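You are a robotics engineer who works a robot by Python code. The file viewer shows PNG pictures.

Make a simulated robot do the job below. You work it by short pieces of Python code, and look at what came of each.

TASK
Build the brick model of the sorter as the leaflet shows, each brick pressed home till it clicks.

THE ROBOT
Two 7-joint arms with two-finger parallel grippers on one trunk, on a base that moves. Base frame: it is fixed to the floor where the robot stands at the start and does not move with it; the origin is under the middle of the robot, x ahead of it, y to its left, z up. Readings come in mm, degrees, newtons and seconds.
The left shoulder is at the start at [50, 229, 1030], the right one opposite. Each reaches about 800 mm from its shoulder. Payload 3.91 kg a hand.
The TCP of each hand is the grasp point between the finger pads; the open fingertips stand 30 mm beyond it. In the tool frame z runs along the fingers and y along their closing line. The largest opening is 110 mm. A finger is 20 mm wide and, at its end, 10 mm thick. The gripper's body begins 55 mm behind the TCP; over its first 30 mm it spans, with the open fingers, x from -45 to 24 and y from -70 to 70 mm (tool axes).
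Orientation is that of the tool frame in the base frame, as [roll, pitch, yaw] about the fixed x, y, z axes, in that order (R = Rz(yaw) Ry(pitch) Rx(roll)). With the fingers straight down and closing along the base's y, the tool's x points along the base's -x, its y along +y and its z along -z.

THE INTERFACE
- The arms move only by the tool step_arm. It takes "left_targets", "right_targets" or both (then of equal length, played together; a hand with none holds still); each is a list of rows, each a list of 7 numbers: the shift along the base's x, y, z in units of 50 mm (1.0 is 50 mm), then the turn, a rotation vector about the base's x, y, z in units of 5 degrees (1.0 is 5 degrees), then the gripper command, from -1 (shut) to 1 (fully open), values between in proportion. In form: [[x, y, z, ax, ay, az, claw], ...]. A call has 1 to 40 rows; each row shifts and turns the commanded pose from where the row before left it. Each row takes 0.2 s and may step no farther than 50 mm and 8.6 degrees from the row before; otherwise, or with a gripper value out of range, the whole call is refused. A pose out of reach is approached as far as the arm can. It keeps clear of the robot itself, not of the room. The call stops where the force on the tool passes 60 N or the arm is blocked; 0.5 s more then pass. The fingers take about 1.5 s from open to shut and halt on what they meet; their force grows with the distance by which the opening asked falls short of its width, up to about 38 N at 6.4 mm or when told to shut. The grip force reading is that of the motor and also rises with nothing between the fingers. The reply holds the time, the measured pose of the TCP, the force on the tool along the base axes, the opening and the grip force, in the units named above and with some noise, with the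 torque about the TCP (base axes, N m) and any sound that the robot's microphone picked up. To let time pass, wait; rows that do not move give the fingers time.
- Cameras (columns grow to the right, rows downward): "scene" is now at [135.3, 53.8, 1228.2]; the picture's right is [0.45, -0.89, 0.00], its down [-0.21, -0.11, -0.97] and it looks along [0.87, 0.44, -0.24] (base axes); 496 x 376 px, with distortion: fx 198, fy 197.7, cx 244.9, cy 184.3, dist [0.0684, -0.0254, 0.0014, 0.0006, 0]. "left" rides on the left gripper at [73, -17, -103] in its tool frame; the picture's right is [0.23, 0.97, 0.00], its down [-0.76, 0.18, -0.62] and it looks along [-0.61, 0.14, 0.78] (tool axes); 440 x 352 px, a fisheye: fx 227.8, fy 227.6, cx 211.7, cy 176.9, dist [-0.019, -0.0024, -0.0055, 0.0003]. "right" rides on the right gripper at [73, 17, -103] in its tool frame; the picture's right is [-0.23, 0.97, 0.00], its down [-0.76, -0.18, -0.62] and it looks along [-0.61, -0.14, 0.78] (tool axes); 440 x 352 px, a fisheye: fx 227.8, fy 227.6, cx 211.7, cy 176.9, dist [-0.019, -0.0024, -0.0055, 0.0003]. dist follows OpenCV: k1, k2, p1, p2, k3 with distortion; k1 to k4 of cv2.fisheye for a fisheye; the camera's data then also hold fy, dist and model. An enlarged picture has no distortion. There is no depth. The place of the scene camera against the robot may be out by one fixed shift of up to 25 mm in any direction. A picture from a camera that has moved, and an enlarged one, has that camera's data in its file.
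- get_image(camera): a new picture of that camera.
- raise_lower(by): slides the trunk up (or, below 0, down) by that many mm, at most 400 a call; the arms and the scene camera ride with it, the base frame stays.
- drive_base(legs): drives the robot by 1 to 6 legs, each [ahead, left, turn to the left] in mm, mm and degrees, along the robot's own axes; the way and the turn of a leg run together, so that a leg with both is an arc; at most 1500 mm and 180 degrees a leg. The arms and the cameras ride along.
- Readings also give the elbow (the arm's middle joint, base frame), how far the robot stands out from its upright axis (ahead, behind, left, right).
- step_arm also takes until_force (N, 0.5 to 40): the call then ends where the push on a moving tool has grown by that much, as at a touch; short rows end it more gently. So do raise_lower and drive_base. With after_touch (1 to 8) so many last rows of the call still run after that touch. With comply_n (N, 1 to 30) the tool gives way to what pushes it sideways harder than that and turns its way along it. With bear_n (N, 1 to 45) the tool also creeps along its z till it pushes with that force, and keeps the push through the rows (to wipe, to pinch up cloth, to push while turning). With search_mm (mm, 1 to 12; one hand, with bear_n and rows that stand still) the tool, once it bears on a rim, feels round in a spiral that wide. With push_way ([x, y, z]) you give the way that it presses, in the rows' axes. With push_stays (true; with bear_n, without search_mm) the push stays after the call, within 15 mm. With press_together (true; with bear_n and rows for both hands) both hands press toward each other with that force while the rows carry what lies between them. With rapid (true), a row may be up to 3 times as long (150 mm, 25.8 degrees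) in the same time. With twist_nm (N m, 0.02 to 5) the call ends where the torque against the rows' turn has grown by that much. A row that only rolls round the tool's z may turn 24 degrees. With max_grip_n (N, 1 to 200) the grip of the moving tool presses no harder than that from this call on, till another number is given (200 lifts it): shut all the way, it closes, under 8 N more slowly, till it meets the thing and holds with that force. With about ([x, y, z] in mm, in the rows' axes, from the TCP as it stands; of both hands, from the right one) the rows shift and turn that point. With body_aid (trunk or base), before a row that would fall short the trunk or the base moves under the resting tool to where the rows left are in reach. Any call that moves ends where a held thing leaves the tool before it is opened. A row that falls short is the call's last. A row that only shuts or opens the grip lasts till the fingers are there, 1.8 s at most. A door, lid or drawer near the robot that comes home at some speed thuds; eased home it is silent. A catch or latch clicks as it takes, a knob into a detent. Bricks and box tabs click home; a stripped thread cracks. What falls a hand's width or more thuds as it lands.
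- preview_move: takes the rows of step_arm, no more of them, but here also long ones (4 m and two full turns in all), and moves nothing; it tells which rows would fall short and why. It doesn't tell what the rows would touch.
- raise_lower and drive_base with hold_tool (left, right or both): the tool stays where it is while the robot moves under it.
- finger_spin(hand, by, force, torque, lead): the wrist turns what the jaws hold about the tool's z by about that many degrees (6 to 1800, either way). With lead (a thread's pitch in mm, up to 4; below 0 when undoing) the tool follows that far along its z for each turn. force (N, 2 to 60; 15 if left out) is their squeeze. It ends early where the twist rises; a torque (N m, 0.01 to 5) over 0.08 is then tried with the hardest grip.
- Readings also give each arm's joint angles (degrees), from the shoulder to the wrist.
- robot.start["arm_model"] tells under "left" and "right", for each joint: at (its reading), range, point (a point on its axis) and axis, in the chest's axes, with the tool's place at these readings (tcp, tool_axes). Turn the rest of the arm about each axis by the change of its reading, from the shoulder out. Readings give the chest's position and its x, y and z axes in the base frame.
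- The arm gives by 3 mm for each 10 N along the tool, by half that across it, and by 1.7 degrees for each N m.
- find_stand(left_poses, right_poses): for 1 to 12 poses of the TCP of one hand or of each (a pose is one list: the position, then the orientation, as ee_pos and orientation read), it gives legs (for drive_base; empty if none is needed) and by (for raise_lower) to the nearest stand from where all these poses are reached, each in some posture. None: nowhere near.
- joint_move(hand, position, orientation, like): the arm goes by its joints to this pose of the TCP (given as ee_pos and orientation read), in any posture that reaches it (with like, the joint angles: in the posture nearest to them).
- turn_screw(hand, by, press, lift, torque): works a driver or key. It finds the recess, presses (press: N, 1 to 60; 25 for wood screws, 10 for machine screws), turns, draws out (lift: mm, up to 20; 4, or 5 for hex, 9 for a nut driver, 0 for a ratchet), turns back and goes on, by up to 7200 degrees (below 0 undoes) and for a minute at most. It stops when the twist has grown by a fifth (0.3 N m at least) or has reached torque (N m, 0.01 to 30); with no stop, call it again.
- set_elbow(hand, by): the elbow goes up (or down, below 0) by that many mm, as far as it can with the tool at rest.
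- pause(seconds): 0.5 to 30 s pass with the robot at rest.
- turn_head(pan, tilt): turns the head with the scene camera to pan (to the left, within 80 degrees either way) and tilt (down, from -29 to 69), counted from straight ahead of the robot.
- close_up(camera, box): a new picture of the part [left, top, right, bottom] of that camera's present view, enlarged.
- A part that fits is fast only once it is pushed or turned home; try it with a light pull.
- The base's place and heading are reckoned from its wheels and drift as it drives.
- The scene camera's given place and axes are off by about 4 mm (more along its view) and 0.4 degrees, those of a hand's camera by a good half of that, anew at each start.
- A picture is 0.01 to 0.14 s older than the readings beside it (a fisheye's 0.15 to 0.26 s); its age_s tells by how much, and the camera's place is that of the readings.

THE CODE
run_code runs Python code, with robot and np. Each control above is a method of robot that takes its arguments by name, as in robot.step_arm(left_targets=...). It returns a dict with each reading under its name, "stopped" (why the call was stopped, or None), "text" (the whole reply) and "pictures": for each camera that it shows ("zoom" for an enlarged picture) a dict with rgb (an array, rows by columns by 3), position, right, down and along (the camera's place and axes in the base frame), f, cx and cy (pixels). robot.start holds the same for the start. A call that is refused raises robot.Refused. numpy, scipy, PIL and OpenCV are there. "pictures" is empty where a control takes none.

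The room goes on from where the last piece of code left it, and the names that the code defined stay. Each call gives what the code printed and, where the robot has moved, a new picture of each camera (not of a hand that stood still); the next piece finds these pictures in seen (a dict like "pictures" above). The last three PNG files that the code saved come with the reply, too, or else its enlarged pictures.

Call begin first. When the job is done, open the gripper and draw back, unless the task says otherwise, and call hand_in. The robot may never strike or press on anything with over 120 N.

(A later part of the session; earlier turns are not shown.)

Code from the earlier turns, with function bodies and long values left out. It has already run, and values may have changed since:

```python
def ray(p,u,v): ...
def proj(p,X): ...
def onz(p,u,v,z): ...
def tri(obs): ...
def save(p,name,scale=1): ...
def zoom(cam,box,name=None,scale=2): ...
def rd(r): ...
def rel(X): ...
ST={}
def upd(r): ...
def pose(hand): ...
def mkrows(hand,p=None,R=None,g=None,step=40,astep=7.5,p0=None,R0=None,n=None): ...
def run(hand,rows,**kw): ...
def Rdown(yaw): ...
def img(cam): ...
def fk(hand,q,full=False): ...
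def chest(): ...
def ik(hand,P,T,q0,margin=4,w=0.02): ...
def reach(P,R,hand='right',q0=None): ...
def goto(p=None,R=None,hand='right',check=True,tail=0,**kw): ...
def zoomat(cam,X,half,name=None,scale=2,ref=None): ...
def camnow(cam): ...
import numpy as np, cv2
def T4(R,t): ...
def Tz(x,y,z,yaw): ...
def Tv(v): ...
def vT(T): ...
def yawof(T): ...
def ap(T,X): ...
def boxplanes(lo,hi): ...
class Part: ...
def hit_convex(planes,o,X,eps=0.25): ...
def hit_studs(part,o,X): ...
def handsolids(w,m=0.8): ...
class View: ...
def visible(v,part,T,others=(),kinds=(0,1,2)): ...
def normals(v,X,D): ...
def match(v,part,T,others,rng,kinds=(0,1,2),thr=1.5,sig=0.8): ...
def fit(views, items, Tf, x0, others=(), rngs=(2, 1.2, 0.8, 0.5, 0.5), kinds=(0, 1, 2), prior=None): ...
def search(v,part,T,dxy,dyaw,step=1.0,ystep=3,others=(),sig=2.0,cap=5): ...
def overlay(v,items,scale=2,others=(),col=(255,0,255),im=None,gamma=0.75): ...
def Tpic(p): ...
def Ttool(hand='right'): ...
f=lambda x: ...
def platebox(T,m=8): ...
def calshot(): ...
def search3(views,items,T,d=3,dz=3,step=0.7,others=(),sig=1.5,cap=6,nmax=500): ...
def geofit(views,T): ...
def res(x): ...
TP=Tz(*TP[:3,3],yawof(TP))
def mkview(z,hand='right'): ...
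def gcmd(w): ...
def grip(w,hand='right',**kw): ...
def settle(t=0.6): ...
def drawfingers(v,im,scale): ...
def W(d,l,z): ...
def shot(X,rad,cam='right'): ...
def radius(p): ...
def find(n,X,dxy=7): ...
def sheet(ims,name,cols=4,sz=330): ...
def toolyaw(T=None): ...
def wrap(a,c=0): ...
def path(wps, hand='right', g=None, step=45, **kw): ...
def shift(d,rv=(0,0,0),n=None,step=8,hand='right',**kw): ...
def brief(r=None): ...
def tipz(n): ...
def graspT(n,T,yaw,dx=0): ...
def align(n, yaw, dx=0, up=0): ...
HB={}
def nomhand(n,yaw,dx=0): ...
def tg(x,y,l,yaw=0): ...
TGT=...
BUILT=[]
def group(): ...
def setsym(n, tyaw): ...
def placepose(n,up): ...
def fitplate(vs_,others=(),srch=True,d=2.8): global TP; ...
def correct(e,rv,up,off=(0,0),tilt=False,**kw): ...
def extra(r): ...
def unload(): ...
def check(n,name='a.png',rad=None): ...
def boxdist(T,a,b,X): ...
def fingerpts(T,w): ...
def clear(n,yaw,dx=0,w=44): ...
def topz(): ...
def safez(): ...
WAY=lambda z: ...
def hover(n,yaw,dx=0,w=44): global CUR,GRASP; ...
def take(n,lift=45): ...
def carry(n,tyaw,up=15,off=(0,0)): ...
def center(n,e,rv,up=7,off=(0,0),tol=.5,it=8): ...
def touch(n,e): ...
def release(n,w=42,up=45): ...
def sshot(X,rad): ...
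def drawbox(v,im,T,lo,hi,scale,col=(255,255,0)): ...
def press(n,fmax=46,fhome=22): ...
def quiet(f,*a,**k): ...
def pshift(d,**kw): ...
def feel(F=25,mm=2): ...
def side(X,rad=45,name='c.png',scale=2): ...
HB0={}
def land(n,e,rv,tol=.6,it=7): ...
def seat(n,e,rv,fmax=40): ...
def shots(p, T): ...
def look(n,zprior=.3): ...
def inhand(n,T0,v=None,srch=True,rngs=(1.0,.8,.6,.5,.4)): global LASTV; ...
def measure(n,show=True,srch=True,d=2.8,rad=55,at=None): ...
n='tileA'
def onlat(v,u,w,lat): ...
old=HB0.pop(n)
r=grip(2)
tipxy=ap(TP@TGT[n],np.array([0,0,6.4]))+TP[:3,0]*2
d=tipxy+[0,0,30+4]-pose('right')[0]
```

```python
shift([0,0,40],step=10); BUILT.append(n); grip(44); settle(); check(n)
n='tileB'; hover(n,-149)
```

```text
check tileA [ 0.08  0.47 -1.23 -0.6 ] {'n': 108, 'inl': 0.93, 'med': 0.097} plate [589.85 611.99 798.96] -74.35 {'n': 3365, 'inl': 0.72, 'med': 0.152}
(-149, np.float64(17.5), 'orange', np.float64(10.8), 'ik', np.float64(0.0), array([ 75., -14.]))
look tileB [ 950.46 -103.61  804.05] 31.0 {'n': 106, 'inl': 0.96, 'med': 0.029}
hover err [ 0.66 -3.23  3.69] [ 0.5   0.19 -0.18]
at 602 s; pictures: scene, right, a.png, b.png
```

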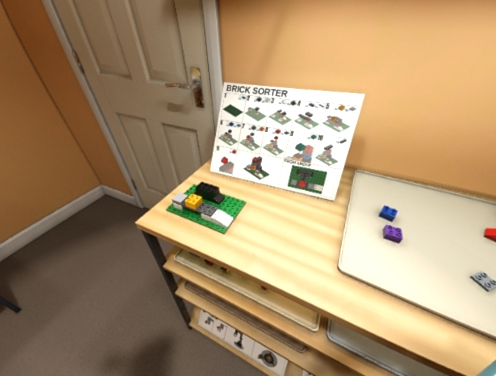

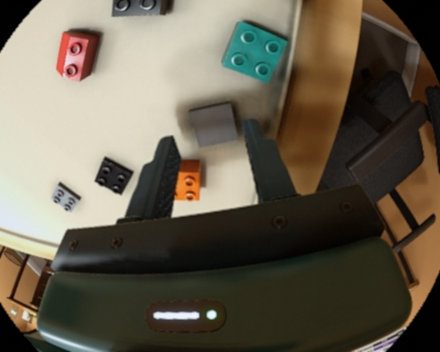

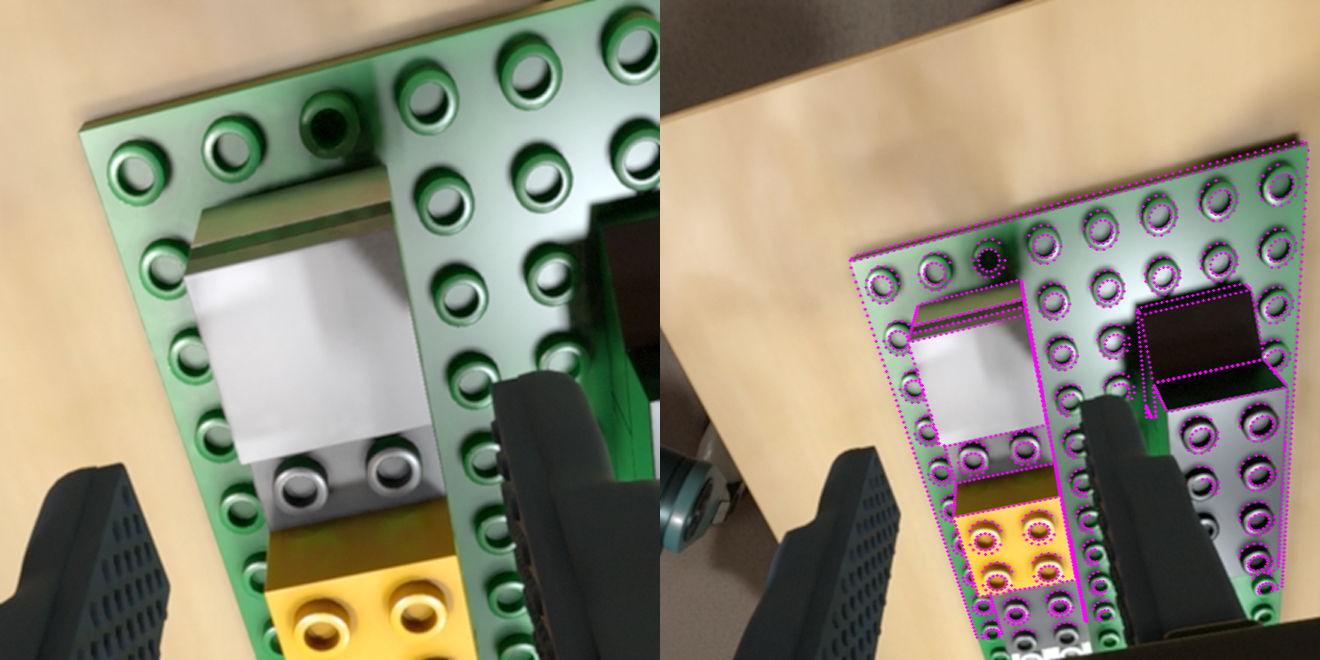

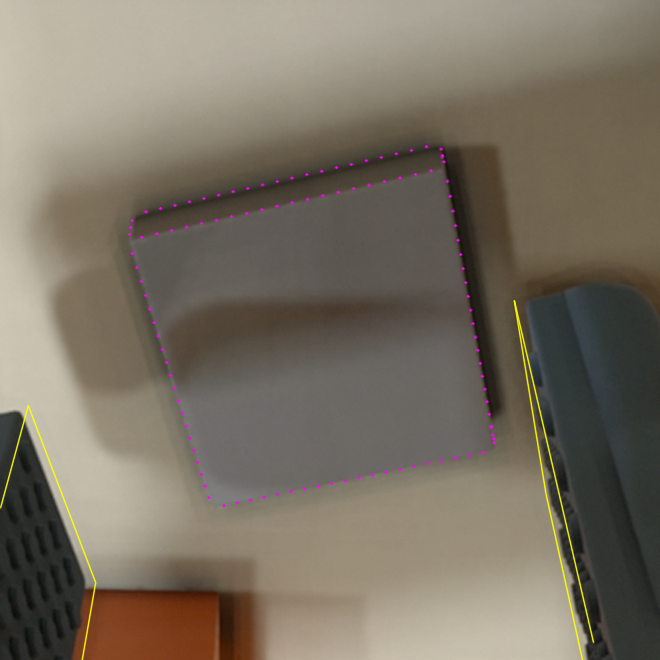

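```python
take(n); e,rv=carry(n,-74.3,up=16); e,rv=center(n,e,rv,up=6.5,tol=.7,it=4)
good,e,rv=land(n,e,rv,tol=.45); print(good)
```

```text
look tileB [ 951.25 -102.18  804.61] 31.0 {'n': 127, 'inl': 0.96, 'med': 0.062}
  down err [-0.11  0.87 -3.72] [ 0.05 -0.33 -0.19] [-0.25, -0.25, -0.25]
look tileB [ 950.62 -102.35  802.95] 31.0 {'n': 126, 'inl': 0.98, 'med': 0.07}
  down err [ 0.04  0.6  -0.12] [-0.19  0.12  0.31] [-0.3, -0.01, -0.13]
  grip 30.7 38.4 [0.17, -0.03, 0.24] []
  lifted 30.7 [-0.27, 0.29, -0.06] []
  in hand [-0.71  0.07 32.56] [-0.94 -0.06 -1.14  0.23 -0.19 -0.81] {'n': 67, 'inl': 0.99, 'med': 0.025}
off [ 0.3   0.2  15.38] rot [0.11 0.76 0.34] | brick 72 0.99 plate 1518 0.85 [589.61 611.4  799.83] -74.45
off [0.46 0.41 6.96] rot [0.16 0.88 0.4 ] | brick 72 0.97 plate 1534 0.84 [589.89 611.67 799.33] -74.47
off [ 0.51 -0.08  2.42] rot [ 0.33 -0.64  0.22] | brick 71 0.99 plate 1520 0.86 [589.54 612.93 799.24] -74.46
touch [0.09, -0.33, 4.13]
True
at 619 s; pictures: scene, right, b.png, a.png
```

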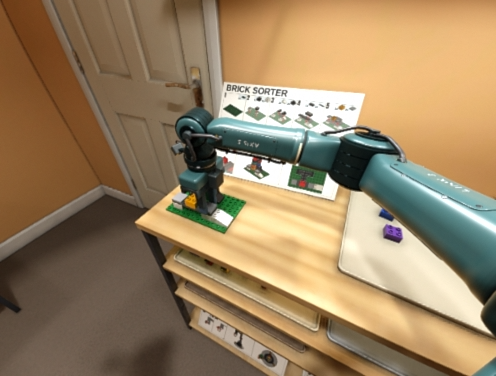

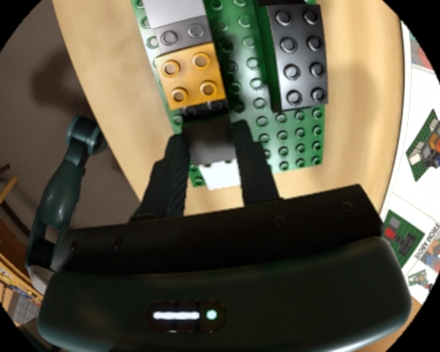

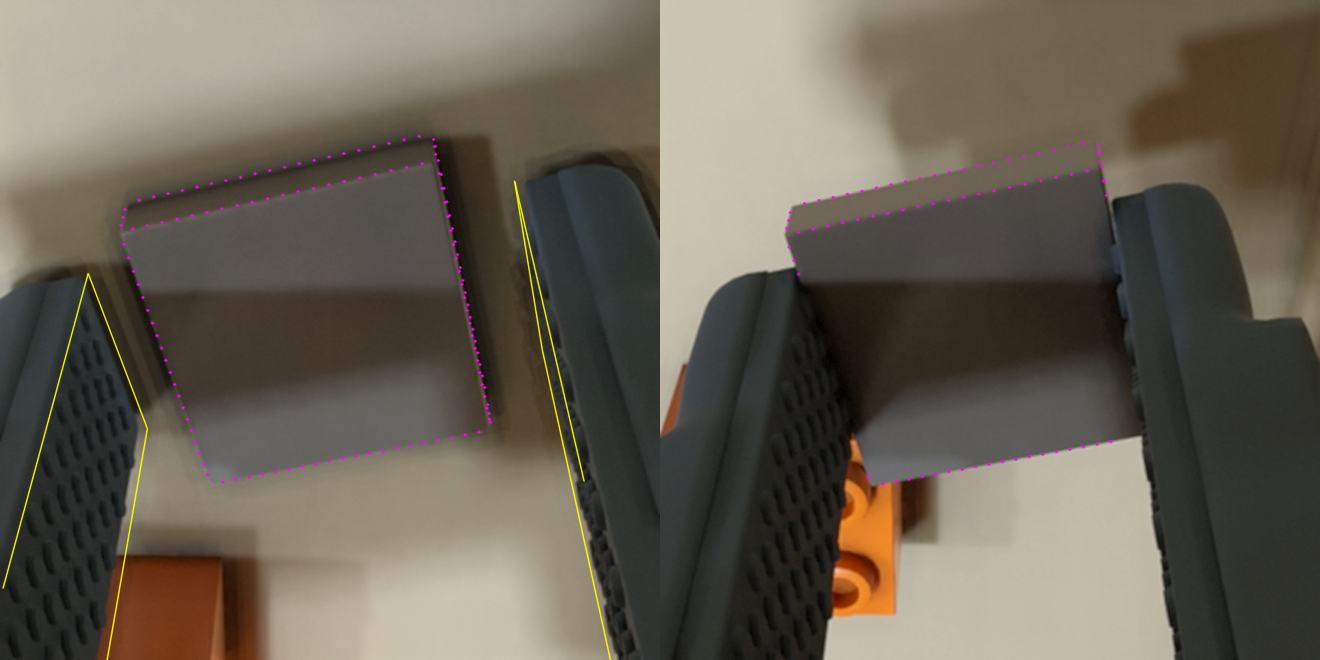

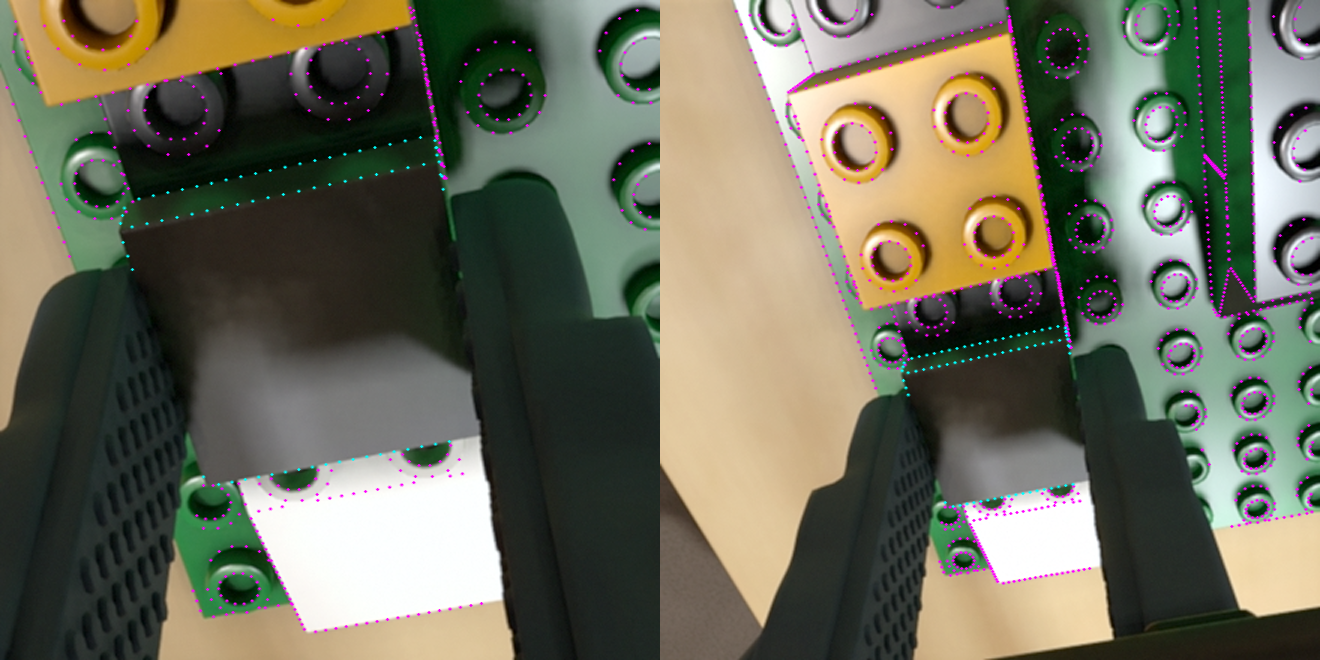

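```python
ok=press(n,26); unload(); e,rv=measure(n)
if ok and e[2]<1.3: release(n)
v=side([20,-32,32],60)
```

```text
press [8, 9, ['heard: click'], 14, 19, 24] click [] [1.62, -4.33, 23.4] [-0.12, 0.01, -0.04]
unloaded [0.46, -0.8, 3.62] [567.4, 574.4, 863.2]
off [ 0.55 -0.11 -0.98] rot [ 0.25 -0.59  0.24] | brick 70 1.0 plate 1566 0.86 [590.97 612.29 800.28] -74.36
released []
check tileB [-0.32 -0.02 -0.83  0.18] {'n': 103, 'inl': 0.96, 'med': 0.065} plate [589.73 612.84 800.21] -74.42 {'n': 3257, 'inl': 0.81, 'med': 0.116}
at 630 s; pictures: scene, right, a.png, c.png
```

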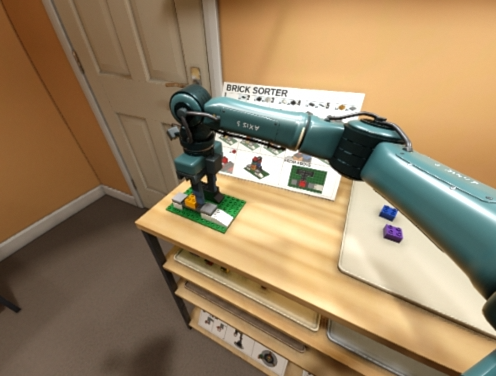

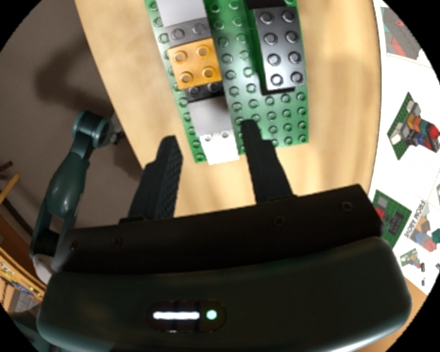

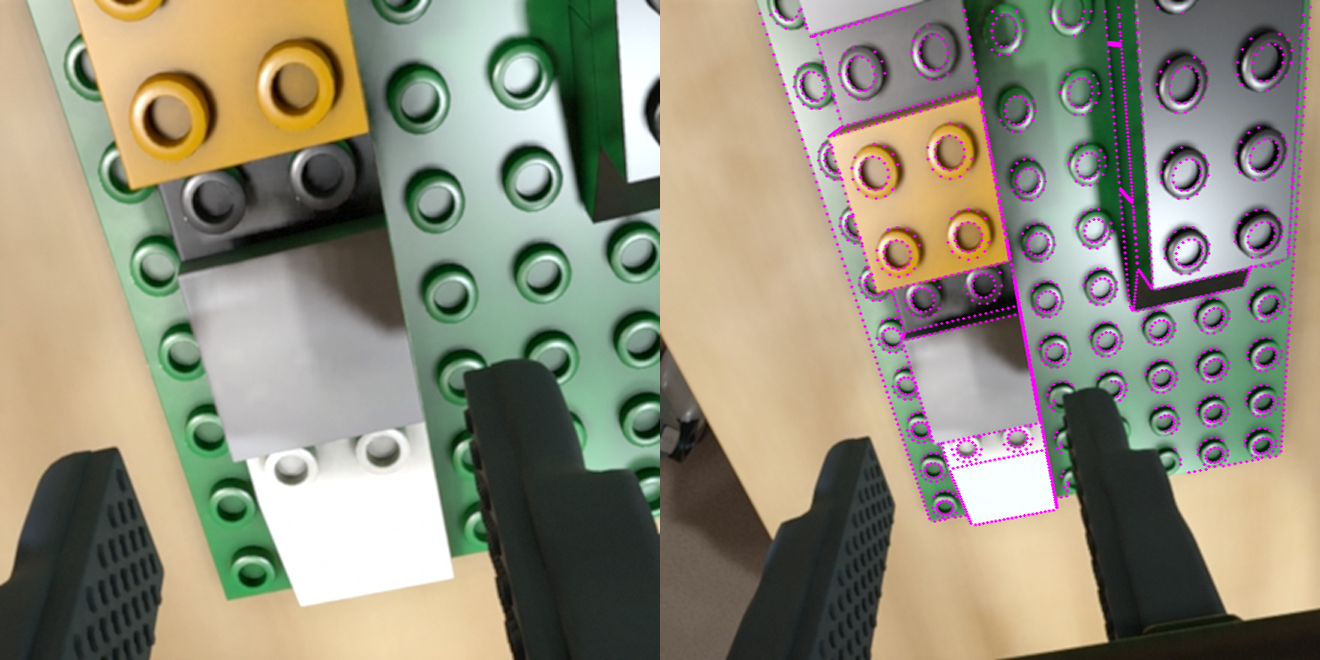

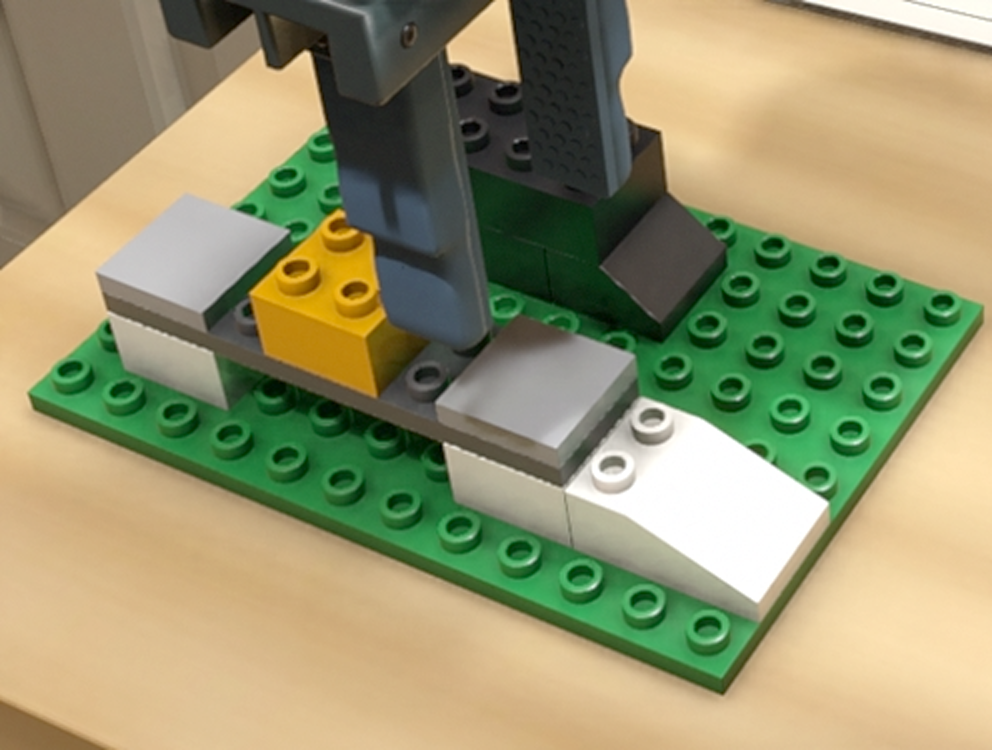

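```python
def land(n,e,rv,tol=.55,it=7):
    b=-(TP[:3,:3].T@Ttool()[:3,0])[:2]*.25
    e,rv=touch(n,e)
    for i in range(it):
        fz=ST['right_mean force'][2]; o=e[:2]-b
        if (np.hypot(*o)<tol or (e[2]<3.0 and np.hypot(*o)<1)) and fz>1: return True,e,rv
        assert np.abs(e[:2]).max()<4
        g=0 if np.hypot(*o)<tol else .85
        pshift([-o[0]*g,-o[1]*g,np.clip((fz-2.5)*.3,-.8,1)]); settle(); e,rv=measure(n); print('   ',ST['right_mean force'])
    return False,e,rv
def finish(n,fmax=32):
    ok=press(n,fmax); unload(); e,rv=measure(n); assert ok and e[2]<1.3
    release(n)
n='blue'; hover(n,0); take(n); e,rv=carry(n,-74.4,up=16); e,rv=center(n,e,rv,up=6.5,tol=.7,it=4)
good,e,rv=land(n,e,rv); print(good)
```

```text
(0, np.float64(38.9), 'purple', np.float64(59.7), 'ik', np.float64(0.0), array([  97., -112.]))
look blue [889.48 219.28 802.82] 0.6 {'n': 259, 'inl': 0.94, 'med': 0.071}
hover err [ 1.3   1.78 -0.11] [-0.21 -0.01 -0.09]
look blue [890.1  220.3  803.17] 0.6 {'n': 252, 'inl': 0.96, 'med': 0.08}
  down err [-2.11 -1.   -1.57] [-0.19 -0.01  0.15] [0.1, -0.12, 0.22]
look blue [889.87 220.51 803.2 ] 0.7 {'n': 247, 'inl': 0.96, 'med': 0.073}
  down err [-0.23  0.17 -0.95] [0.29 0.36 0.17] [0.03, -0.05, -0.09]
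  grip 30.5 38.3 [0.11, -0.12, 0.06] []
  lifted 30.5 [-0.02, 0.28, -0.22] []
  in hand [-0.37  0.32 37.57] [ 0.83  0.32  0.38  0.38 -0.81 -0.12] {'n': 184, 'inl': 0.96, 'med': 0.066}
off [-0.69  1.51 16.07] rot [ 0.67 -0.11 -0.22] | brick 183 0.96 plate 1659 0.82 [590.56 611.62 798.65] -74.28
off [0.51 0.8  6.39] rot [ 0.61 -0.07 -0.24] | brick 179 0.95 plate 1680 0.81 [588.35 613.3  798.68] -74.42
off [-0.09 -0.52  6.63] rot [ 0.84 -0.06 -0.11] | brick 180 0.96 plate 1764 0.78 [589.97 611.85 801.25] -74.38
off [ 1.02 -1.19  3.62] rot [ 0.96  0.06 -0.11] | brick 181 0.93 plate 1767 0.76 [590.18 612.07 798.68] -74.37
touch [-0.41, 0.58, 1.83]
off [ 0.87 -0.7   3.57] rot [ 0.99 -0.04 -0.12] | brick 179 0.94 plate 1723 0.76 [590.21 612.04 798.76] -74.4
    [-0.72, -0.73, 2.24]
off [ 0.44 -0.22  2.59] rot [ 0.47 -0.16 -0.16] | brick 184 0.95 plate 1704 0.8 [591.18 613.97 800.93] -74.44
    [0.17, -0.76, 1.02]
True
at 653 s; pictures: scene, right, b.png, a.png
```

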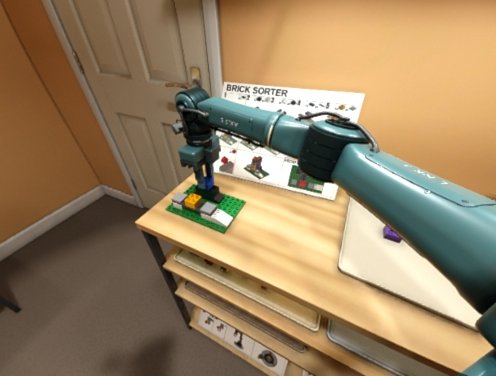

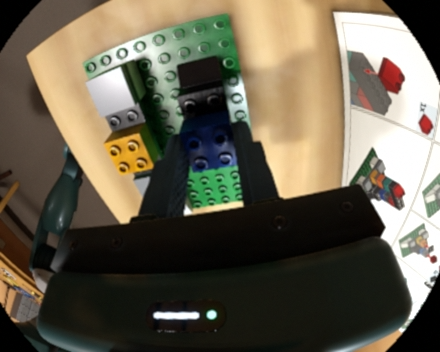

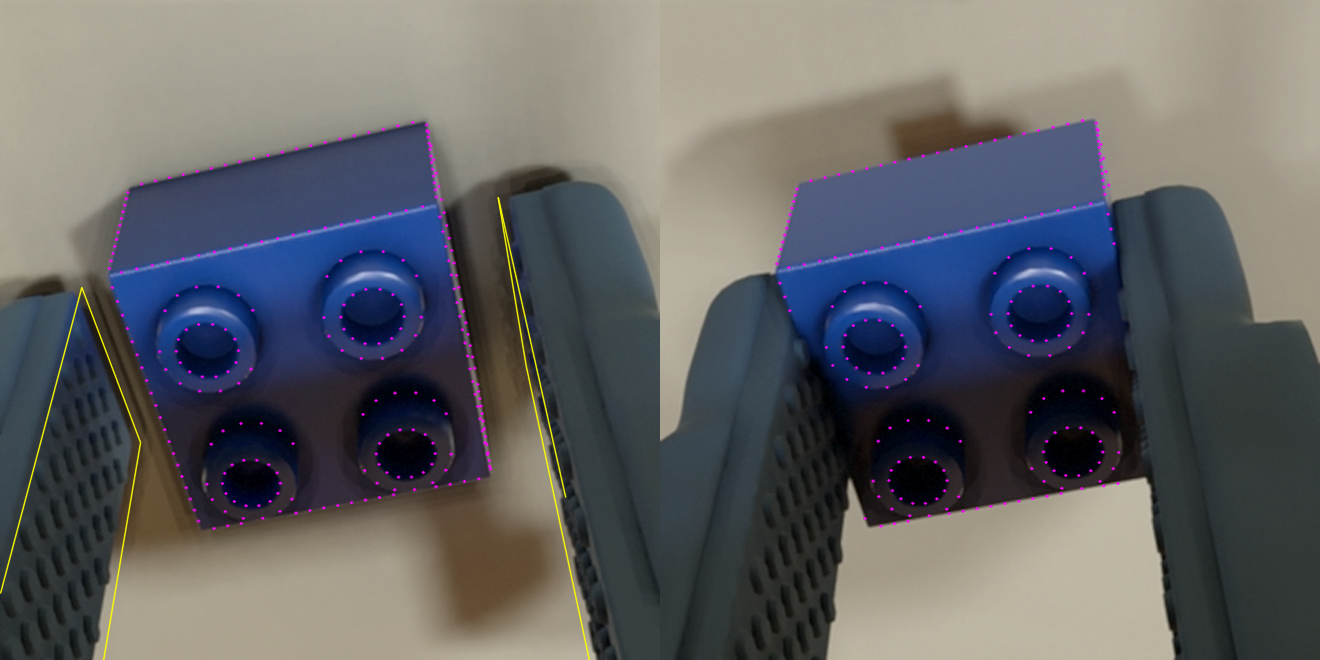

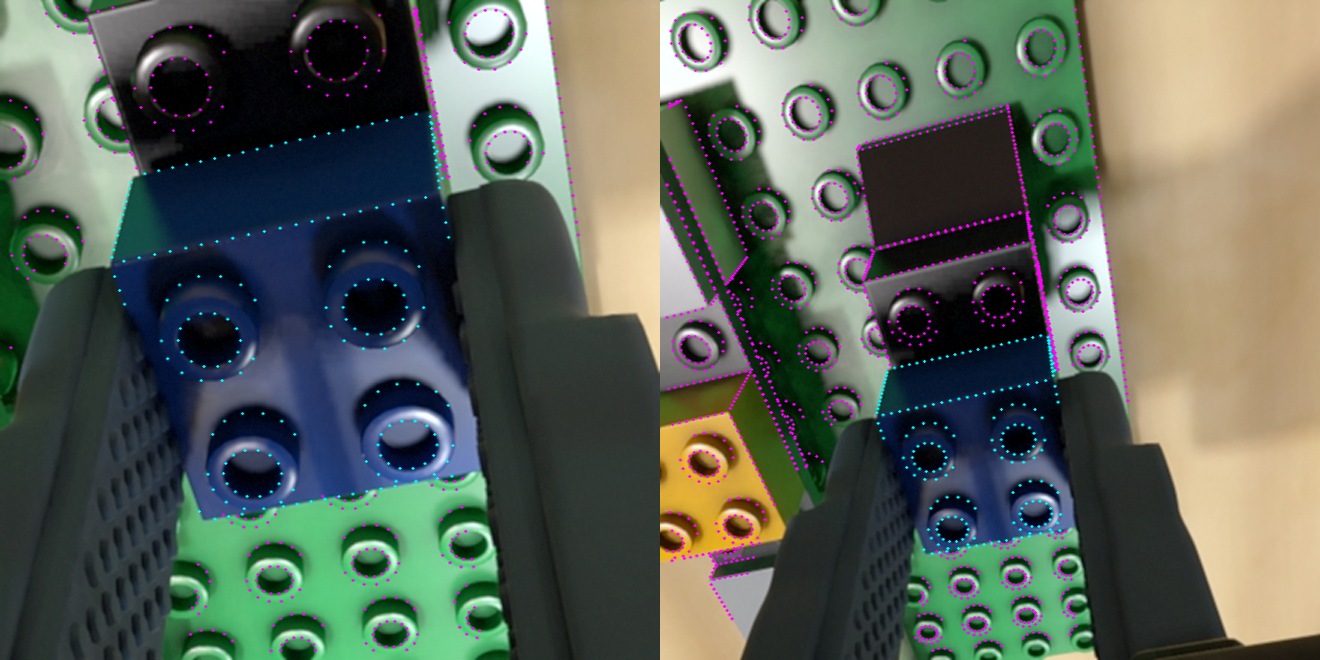

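```python
finish(n)
n='gplate'; hover(n,-30); take(n); e,rv=carry(n,-74.4,up=16); e,rv=center(n,e,rv,up=6.5,tol=.7,it=4)
good,e,rv=land(n,e,rv,tol=.45); print(good)
```

```text
press [5, 9, 12, ['heard: click'], 16, 21, 24] click [] [1.99, -1.99, 23.94] [-0.26, 0.04, 0.03]
unloaded [-0.12, 1.69, 2.51] [614.4, 637.6, 883.0]
off [ 0.45 -0.21 -0.75] rot [ 0.53 -0.08 -0.06] | brick 161 0.93 plate 1693 0.78 [588.08 612.19 800.17] -74.44
released []
check blue [ 0.53 -0.34 -1.21 -0.37] {'n': 204, 'inl': 0.91, 'med': 0.073} plate [589.66 613.36 799.53] -74.35 {'n': 4013, 'inl': 0.74, 'med': 0.15}
(-30, np.float64(47.7), 'bplate', np.float64(85.3), 'ik', np.float64(0.0), array([118., -97.]))
look gplate [820.12  34.6  803.94] -29.7 {'n': 235, 'inl': 0.97, 'med': 0.049}
hover err [-0.62  0.54  0.29] [0.05 0.31 0.16]
look gplate [820.74  34.54 804.33] -29.5 {'n': 231, 'inl': 0.97, 'med': 0.046}
  down err [-1.07  0.85 -2.55] [-0.33  0.07 -0.28] [-0.11, -0.1, 0.06]
look gplate [818.71  34.36 804.72] -29.7 {'n': 229, 'inl': 0.97, 'med': 0.049}
  down err [ 1.22 -0.62  0.33] [ 0.35 -0.02  0.19] [0.2, 0.11, 0.33]
look gplate [819.09  35.35 805.3 ] -29.6 {'n': 229, 'inl': 0.98, 'med': 0.046}
  down err [ 0.19  0.87 -1.05] [-0.38 -0.01  0.26] [0.44, -0.35, 0.28]
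  grip 30.7 37.5 [-0.17, 0.11, 0.04] []
  lifted 30.7 [0.11, 0.05, 0.05] []
  in hand [-0.05  0.23 32.61] [ 0.21  0.23 -0.25  0.37 -0.22 -0.35] {'n': 172, 'inl': 0.94, 'med': 0.065}
off [-0.83 -0.46 18.43] rot [-0.07  0.18  0.21] | brick 168 0.98 plate 2014 0.78 [589.47 612.94 799.4 ] -74.44
off [0.11 1.06 4.65] rot [-0.22  0.2   0.25] | brick 167 0.95 plate 1873 0.76 [590.02 613.31 799.97] -74.42
off [ 0.58 -0.03  6.85] rot [-0.1   0.03  0.42] | brick 164 0.95 plate 1950 0.76 [589.   612.77 799.74] -74.5
off [0.08 0.06 3.36] rot [-0.08  0.12  0.13] | brick 167 0.93 plate 1955 0.77 [588.91 613.3  798.85] -74.41
touch [0.02, -0.55, 3.07]
True
at 688 s; pictures: scene, right, b.png, a.png
```

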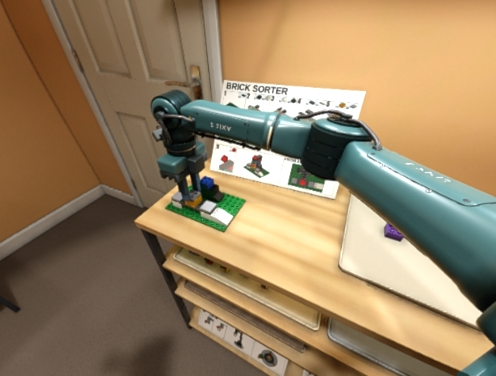

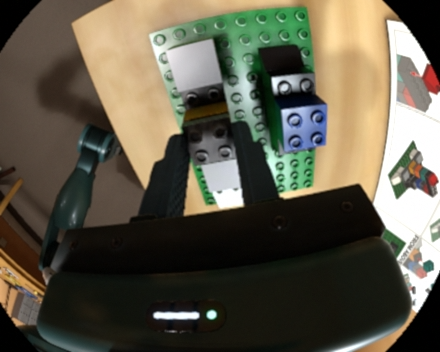

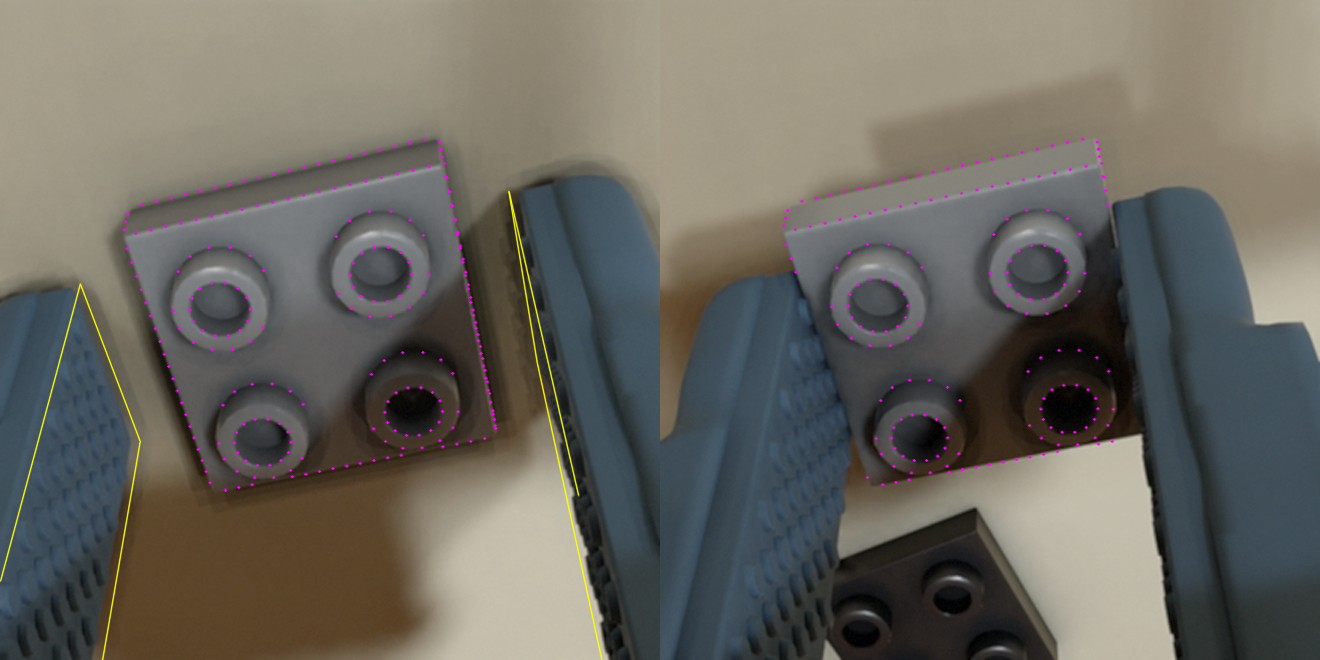

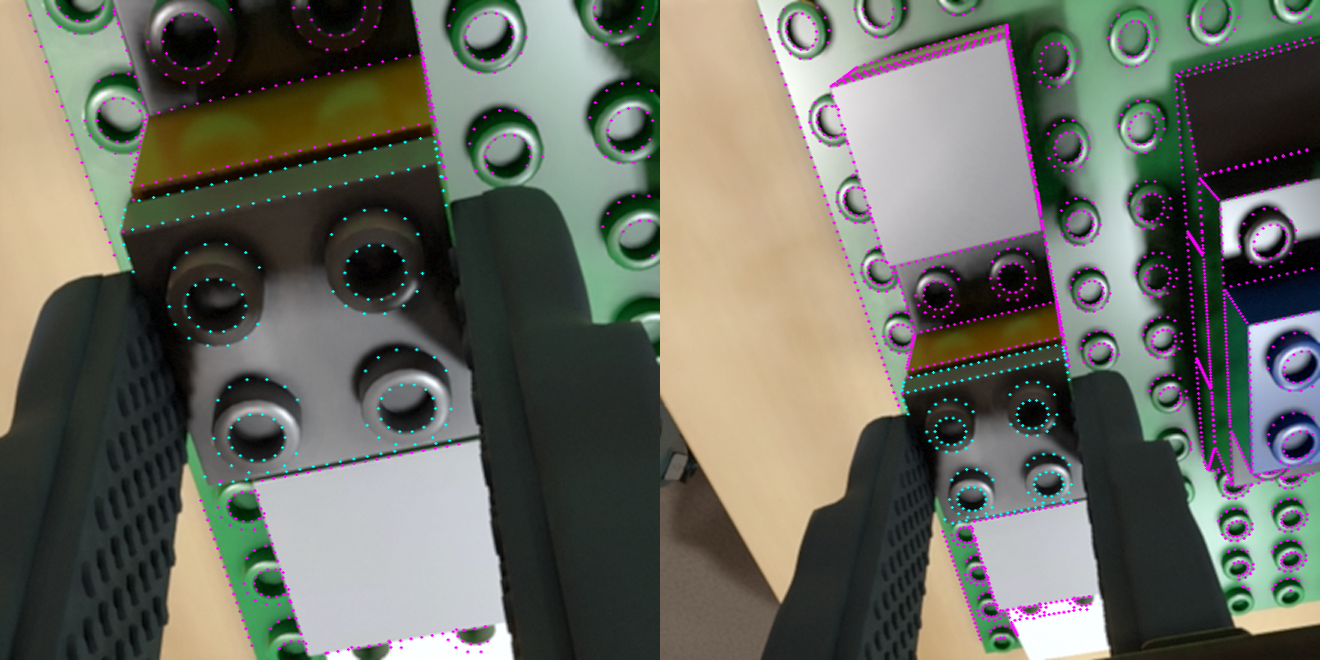

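```python
def land(n,e,rv,tol=.3,it=8,first=True,zin=2.95):
    Rt=TP[:3,:3].T@Ttool()[:3,:3]; b=(Rt@np.array([-.42,-.13,0]))[:2]
    if first: e,rv=touch(n,e)
    for i in range(it):
        fz=ST['right_mean force'][2]; o=e[:2]-b
        if (np.hypot(*o)<tol or (e[2]<zin and np.hypot(*o)<.9)) and fz>1: return True,e,rv
        assert np.abs(e[:2]).max()<4
        g=0 if np.hypot(*o)<tol else .85
        pshift([-o[0]*g,-o[1]*g,np.clip((fz-3)*.3,-.8,1)]); settle(); e,rv=measure(n); print('   ',ST['right_mean force'])
    return False,e,rv
good,e,rv=land(n,e,rv,first=False); print(good)
```

```text
off [0.07 0.06 3.34] rot [-0.07  0.08  0.12] | brick 164 0.93 plate 1947 0.76 [588.92 613.3  798.87] -74.41
    [0.38, -0.33, 2.69]
off [0.14 0.06 3.3 ] rot [-0.11  0.27  0.17] | brick 166 0.93 plate 1948 0.76 [589.13 611.13 800.3 ] -74.31
    [-0.76, 1.17, 3.25]
off [0.12 0.03 3.23] rot [-0.02  0.13  0.12] | brick 164 0.93 plate 1880 0.78 [590.21 611.71 799.6 ] -74.33
    [-0.1, 1.31, 3.76]
off [0.12 0.05 3.31] rot [0.01 0.14 0.11] | brick 166 0.93 plate 1899 0.78 [590.3  611.6  799.55] -74.32
    [-0.14, 1.58, 3.64]
off [0.14 0.04 3.31] rot [-0.03  0.25  0.06] | brick 165 0.96 plate 1922 0.77 [589.53 611.85 798.94] -74.22
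    [0.21, 1.28, 3.87]
off [0.1  0.03 3.26] rot [-0.07  0.04  0.11] | brick 164 0.96 plate 1935 0.76 [589.25 610.39 798.3 ] -74.27
    [0.54, 0.12, 3.06]
off [0.13 0.02 3.22] rot [-0.05  0.06  0.09] | brick 163 0.95 plate 1890 0.76 [589.81 610.29 799.46] -74.19
    [0.07, 0.4, 2.77]
off [0.11 0.03 3.23] rot [-0.03 -0.01  0.04] | brick 161 0.96 plate 1874 0.77 [589.78 610.26 799.32] -74.18
    [-0.06, 0.32, 2.93]
False
at 696 s; pictures: scene, a.png
```

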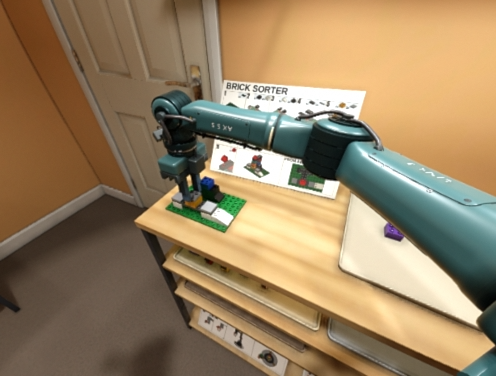

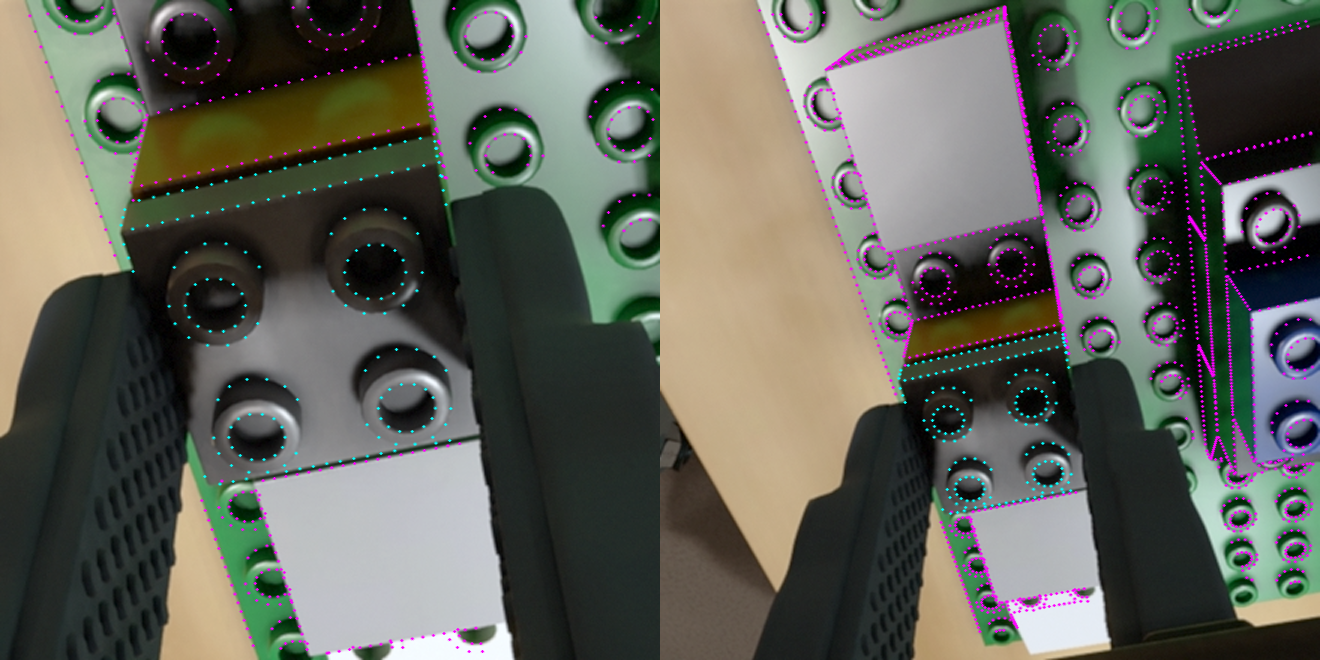

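```python
finish(n,28); v=side([-16,0,45],70)
```

```text
press [8, 9, 12, ['heard: click'], 16, 22, 25] click [] [0.14, -0.43, 24.73] [-0.04, -0.03, 0.01]
unloaded [0.34, -0.32, 3.58] [552.1, 617.3, 883.7]
off [0.03 0.07 0.01] rot [ 0.06 -0.13 -0.  ] | brick 166 0.93 plate 1905 0.8 [588.32 609.84 799.94] -74.21
released []
check gplate [ 0.22  0.02 -0.45 -0.23] {'n': 222, 'inl': 0.9, 'med': 0.099} plate [589.02 609.43 798.62] -74.14 {'n': 4324, 'inl': 0.7, 'med': 0.156}
at 709 s; pictures: scene, right, a.png, c.png
```

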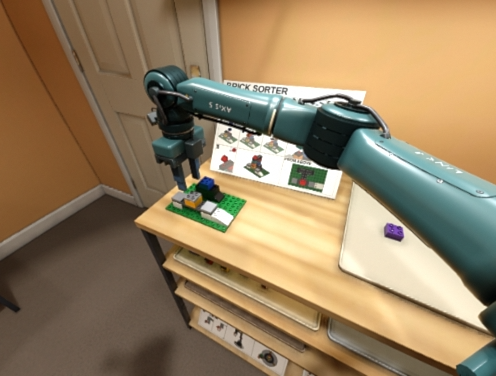

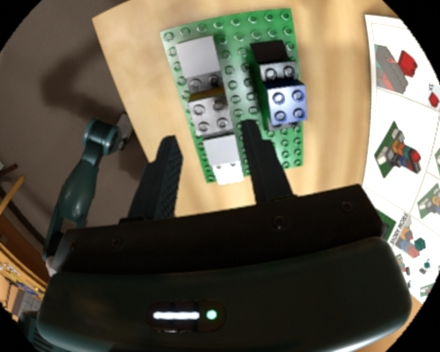

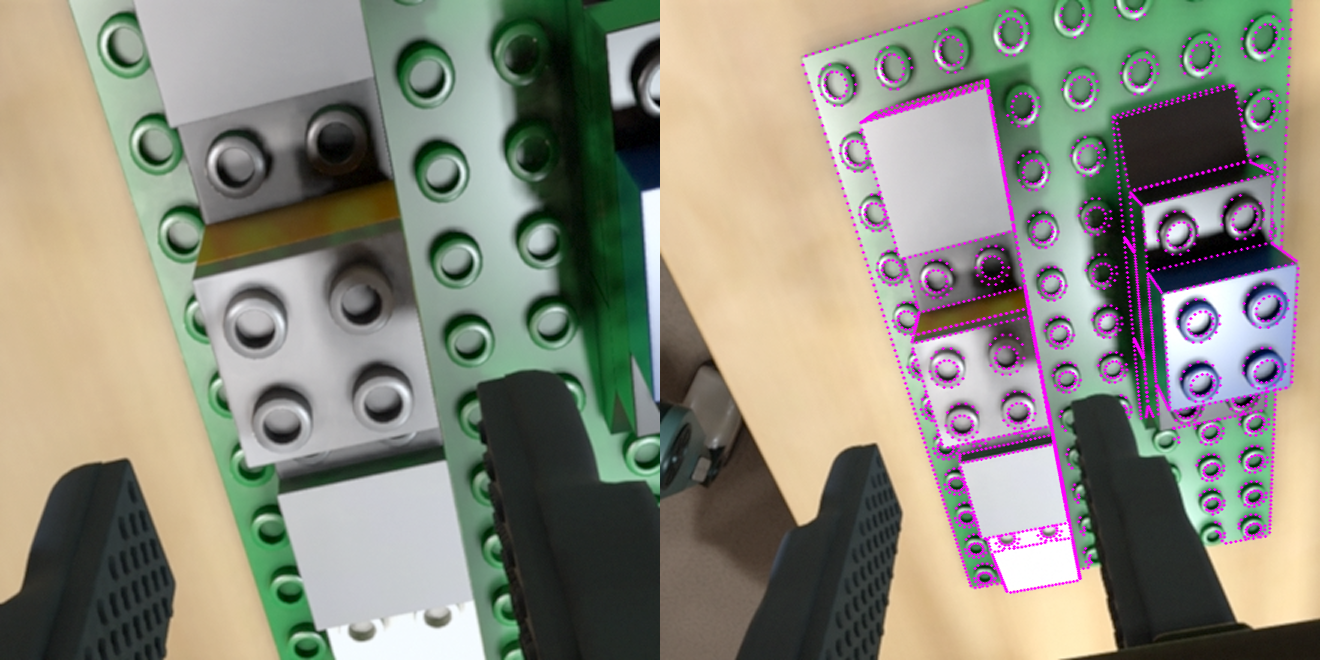

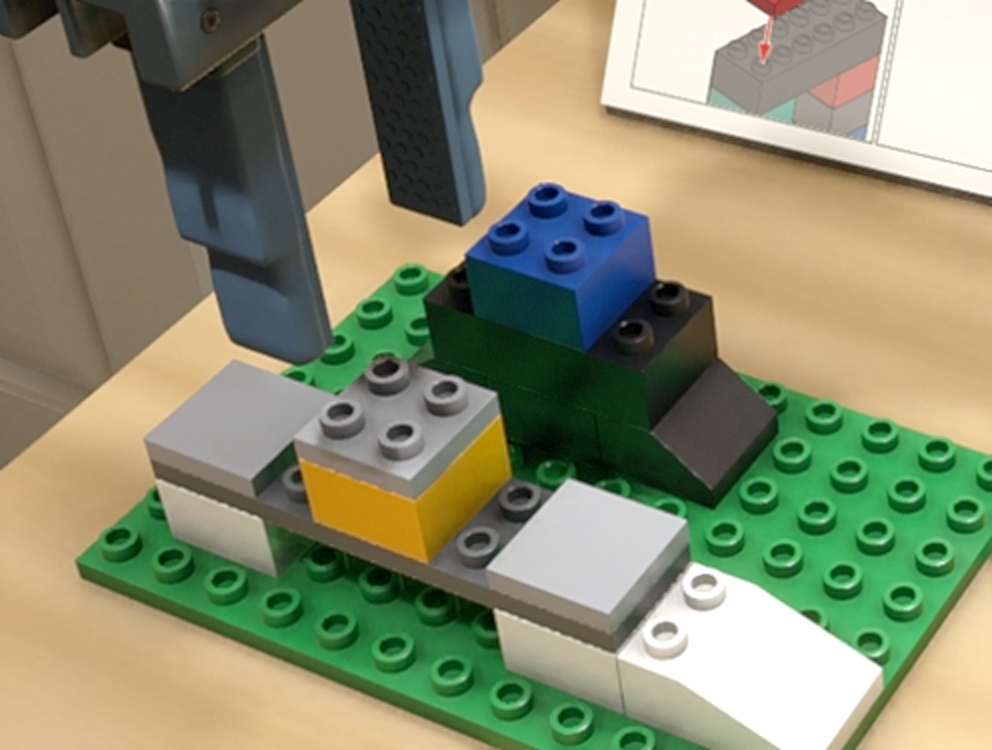

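```python
def land(n,e,rv,tol=.45,it=7,first=True,zin=3.0):
    Rt=TP[:3,:3].T@Ttool()[:3,:3]; b=(Rt@np.array([-.3,-.08,0]))[:2]; same=0
    if first: e,rv=touch(n,e)
    for i in range(it):
        fz=ST['right_mean force'][2]; o=e[:2]-b; m=np.hypot(*o)
        if (m<tol or (e[2]<zin and m<.9) or (same>=2 and m<.8 and e[2]<3.7)) and fz>1: return True,e,rv
        assert np.abs(e[:2]).max()<4
        g=0 if m<tol else .85
        pshift([-o[0]*g,-o[1]*g,np.clip((fz-3)*.3,-.8,1)]); settle(); e0=e; e,rv=measure(n); print('   ',ST['right_mean force'])
        same=same+1 if np.hypot(*(e-e0)[:2])<.12 else 0
    return False,e,rv
n='orange'; hover(n,-74); take(n); e,rv=carry(n,-74.2,up=16); e,rv=center(n,e,rv,up=6.5,tol=.7,it=4)
good,e,rv=land(n,e,rv); print(good)
```

```text
(-74, np.float64(41.5), 'bplate', np.float64(53.0), 'ik', np.float64(0.0), array([ 92., -82.]))
look orange [895.5  -90.76 802.76] 16.3 {'n': 263, 'inl': 0.99, 'med': 0.072}
hover err [ 0.8   0.36 -1.66] [ 0.17  0.03 -0.3 ]
look orange [895.27 -91.83 802.86] 16.5 {'n': 256, 'inl': 0.98, 'med': 0.07}
  down err [-0.58  0.6  -1.54] [ 0.15 -0.07  0.4 ] [0.49, -0.05, 0.02]
look orange [894.44 -92.32 802.76] 16.4 {'n': 251, 'inl': 0.98, 'med': 0.074}
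  down err [-0.11 -0.25  0.38] [ 0.14 -0.   -0.08] [0.31, -0.05, 0.4]
  grip 30.3 37.9 [0.17, -0.03, 0.02] []
  lifted 30.3 [-0.17, -0.17, 0.13] []
  in hand [-0.2   0.19 36.42] [ 0.19 -0.08  0.21 -0.56 -0.15  0.08] {'n': 194, 'inl': 0.99, 'med': 0.051}
off [ 2.3  -1.19 12.19] rot [0.67 0.32 0.14] | brick 187 0.97 plate 2178 0.78 [589.29 609.92 800.04] -74.17
off [ 0.61 -0.06  7.07] rot [0.45 0.3  0.16] | brick 188 0.96 plate 2154 0.77 [588.53 610.71 799.32] -74.17
off [-0.73  0.49  3.77] rot [0.31 0.33 0.01] | brick 187 0.97 plate 2044 0.78 [588.88 610.07 800.17] -74.2
touch [-0.15, 0.09, 1.96]
off [0.16 0.14 2.95] rot [0.72 0.38 0.14] | brick 187 0.95 plate 2150 0.76 [588.85 609.93 799.63] -74.04
    [-0.07, 0.64, 0.93]
off [0.15 0.16 2.88] rot [0.85 0.36 0.14] | brick 187 0.97 plate 2132 0.77 [588.86 609.9  799.59] -74.05
    [0.08, 0.38, 2.63]
True
at 732 s; pictures: scene, right, b.png, a.png
```

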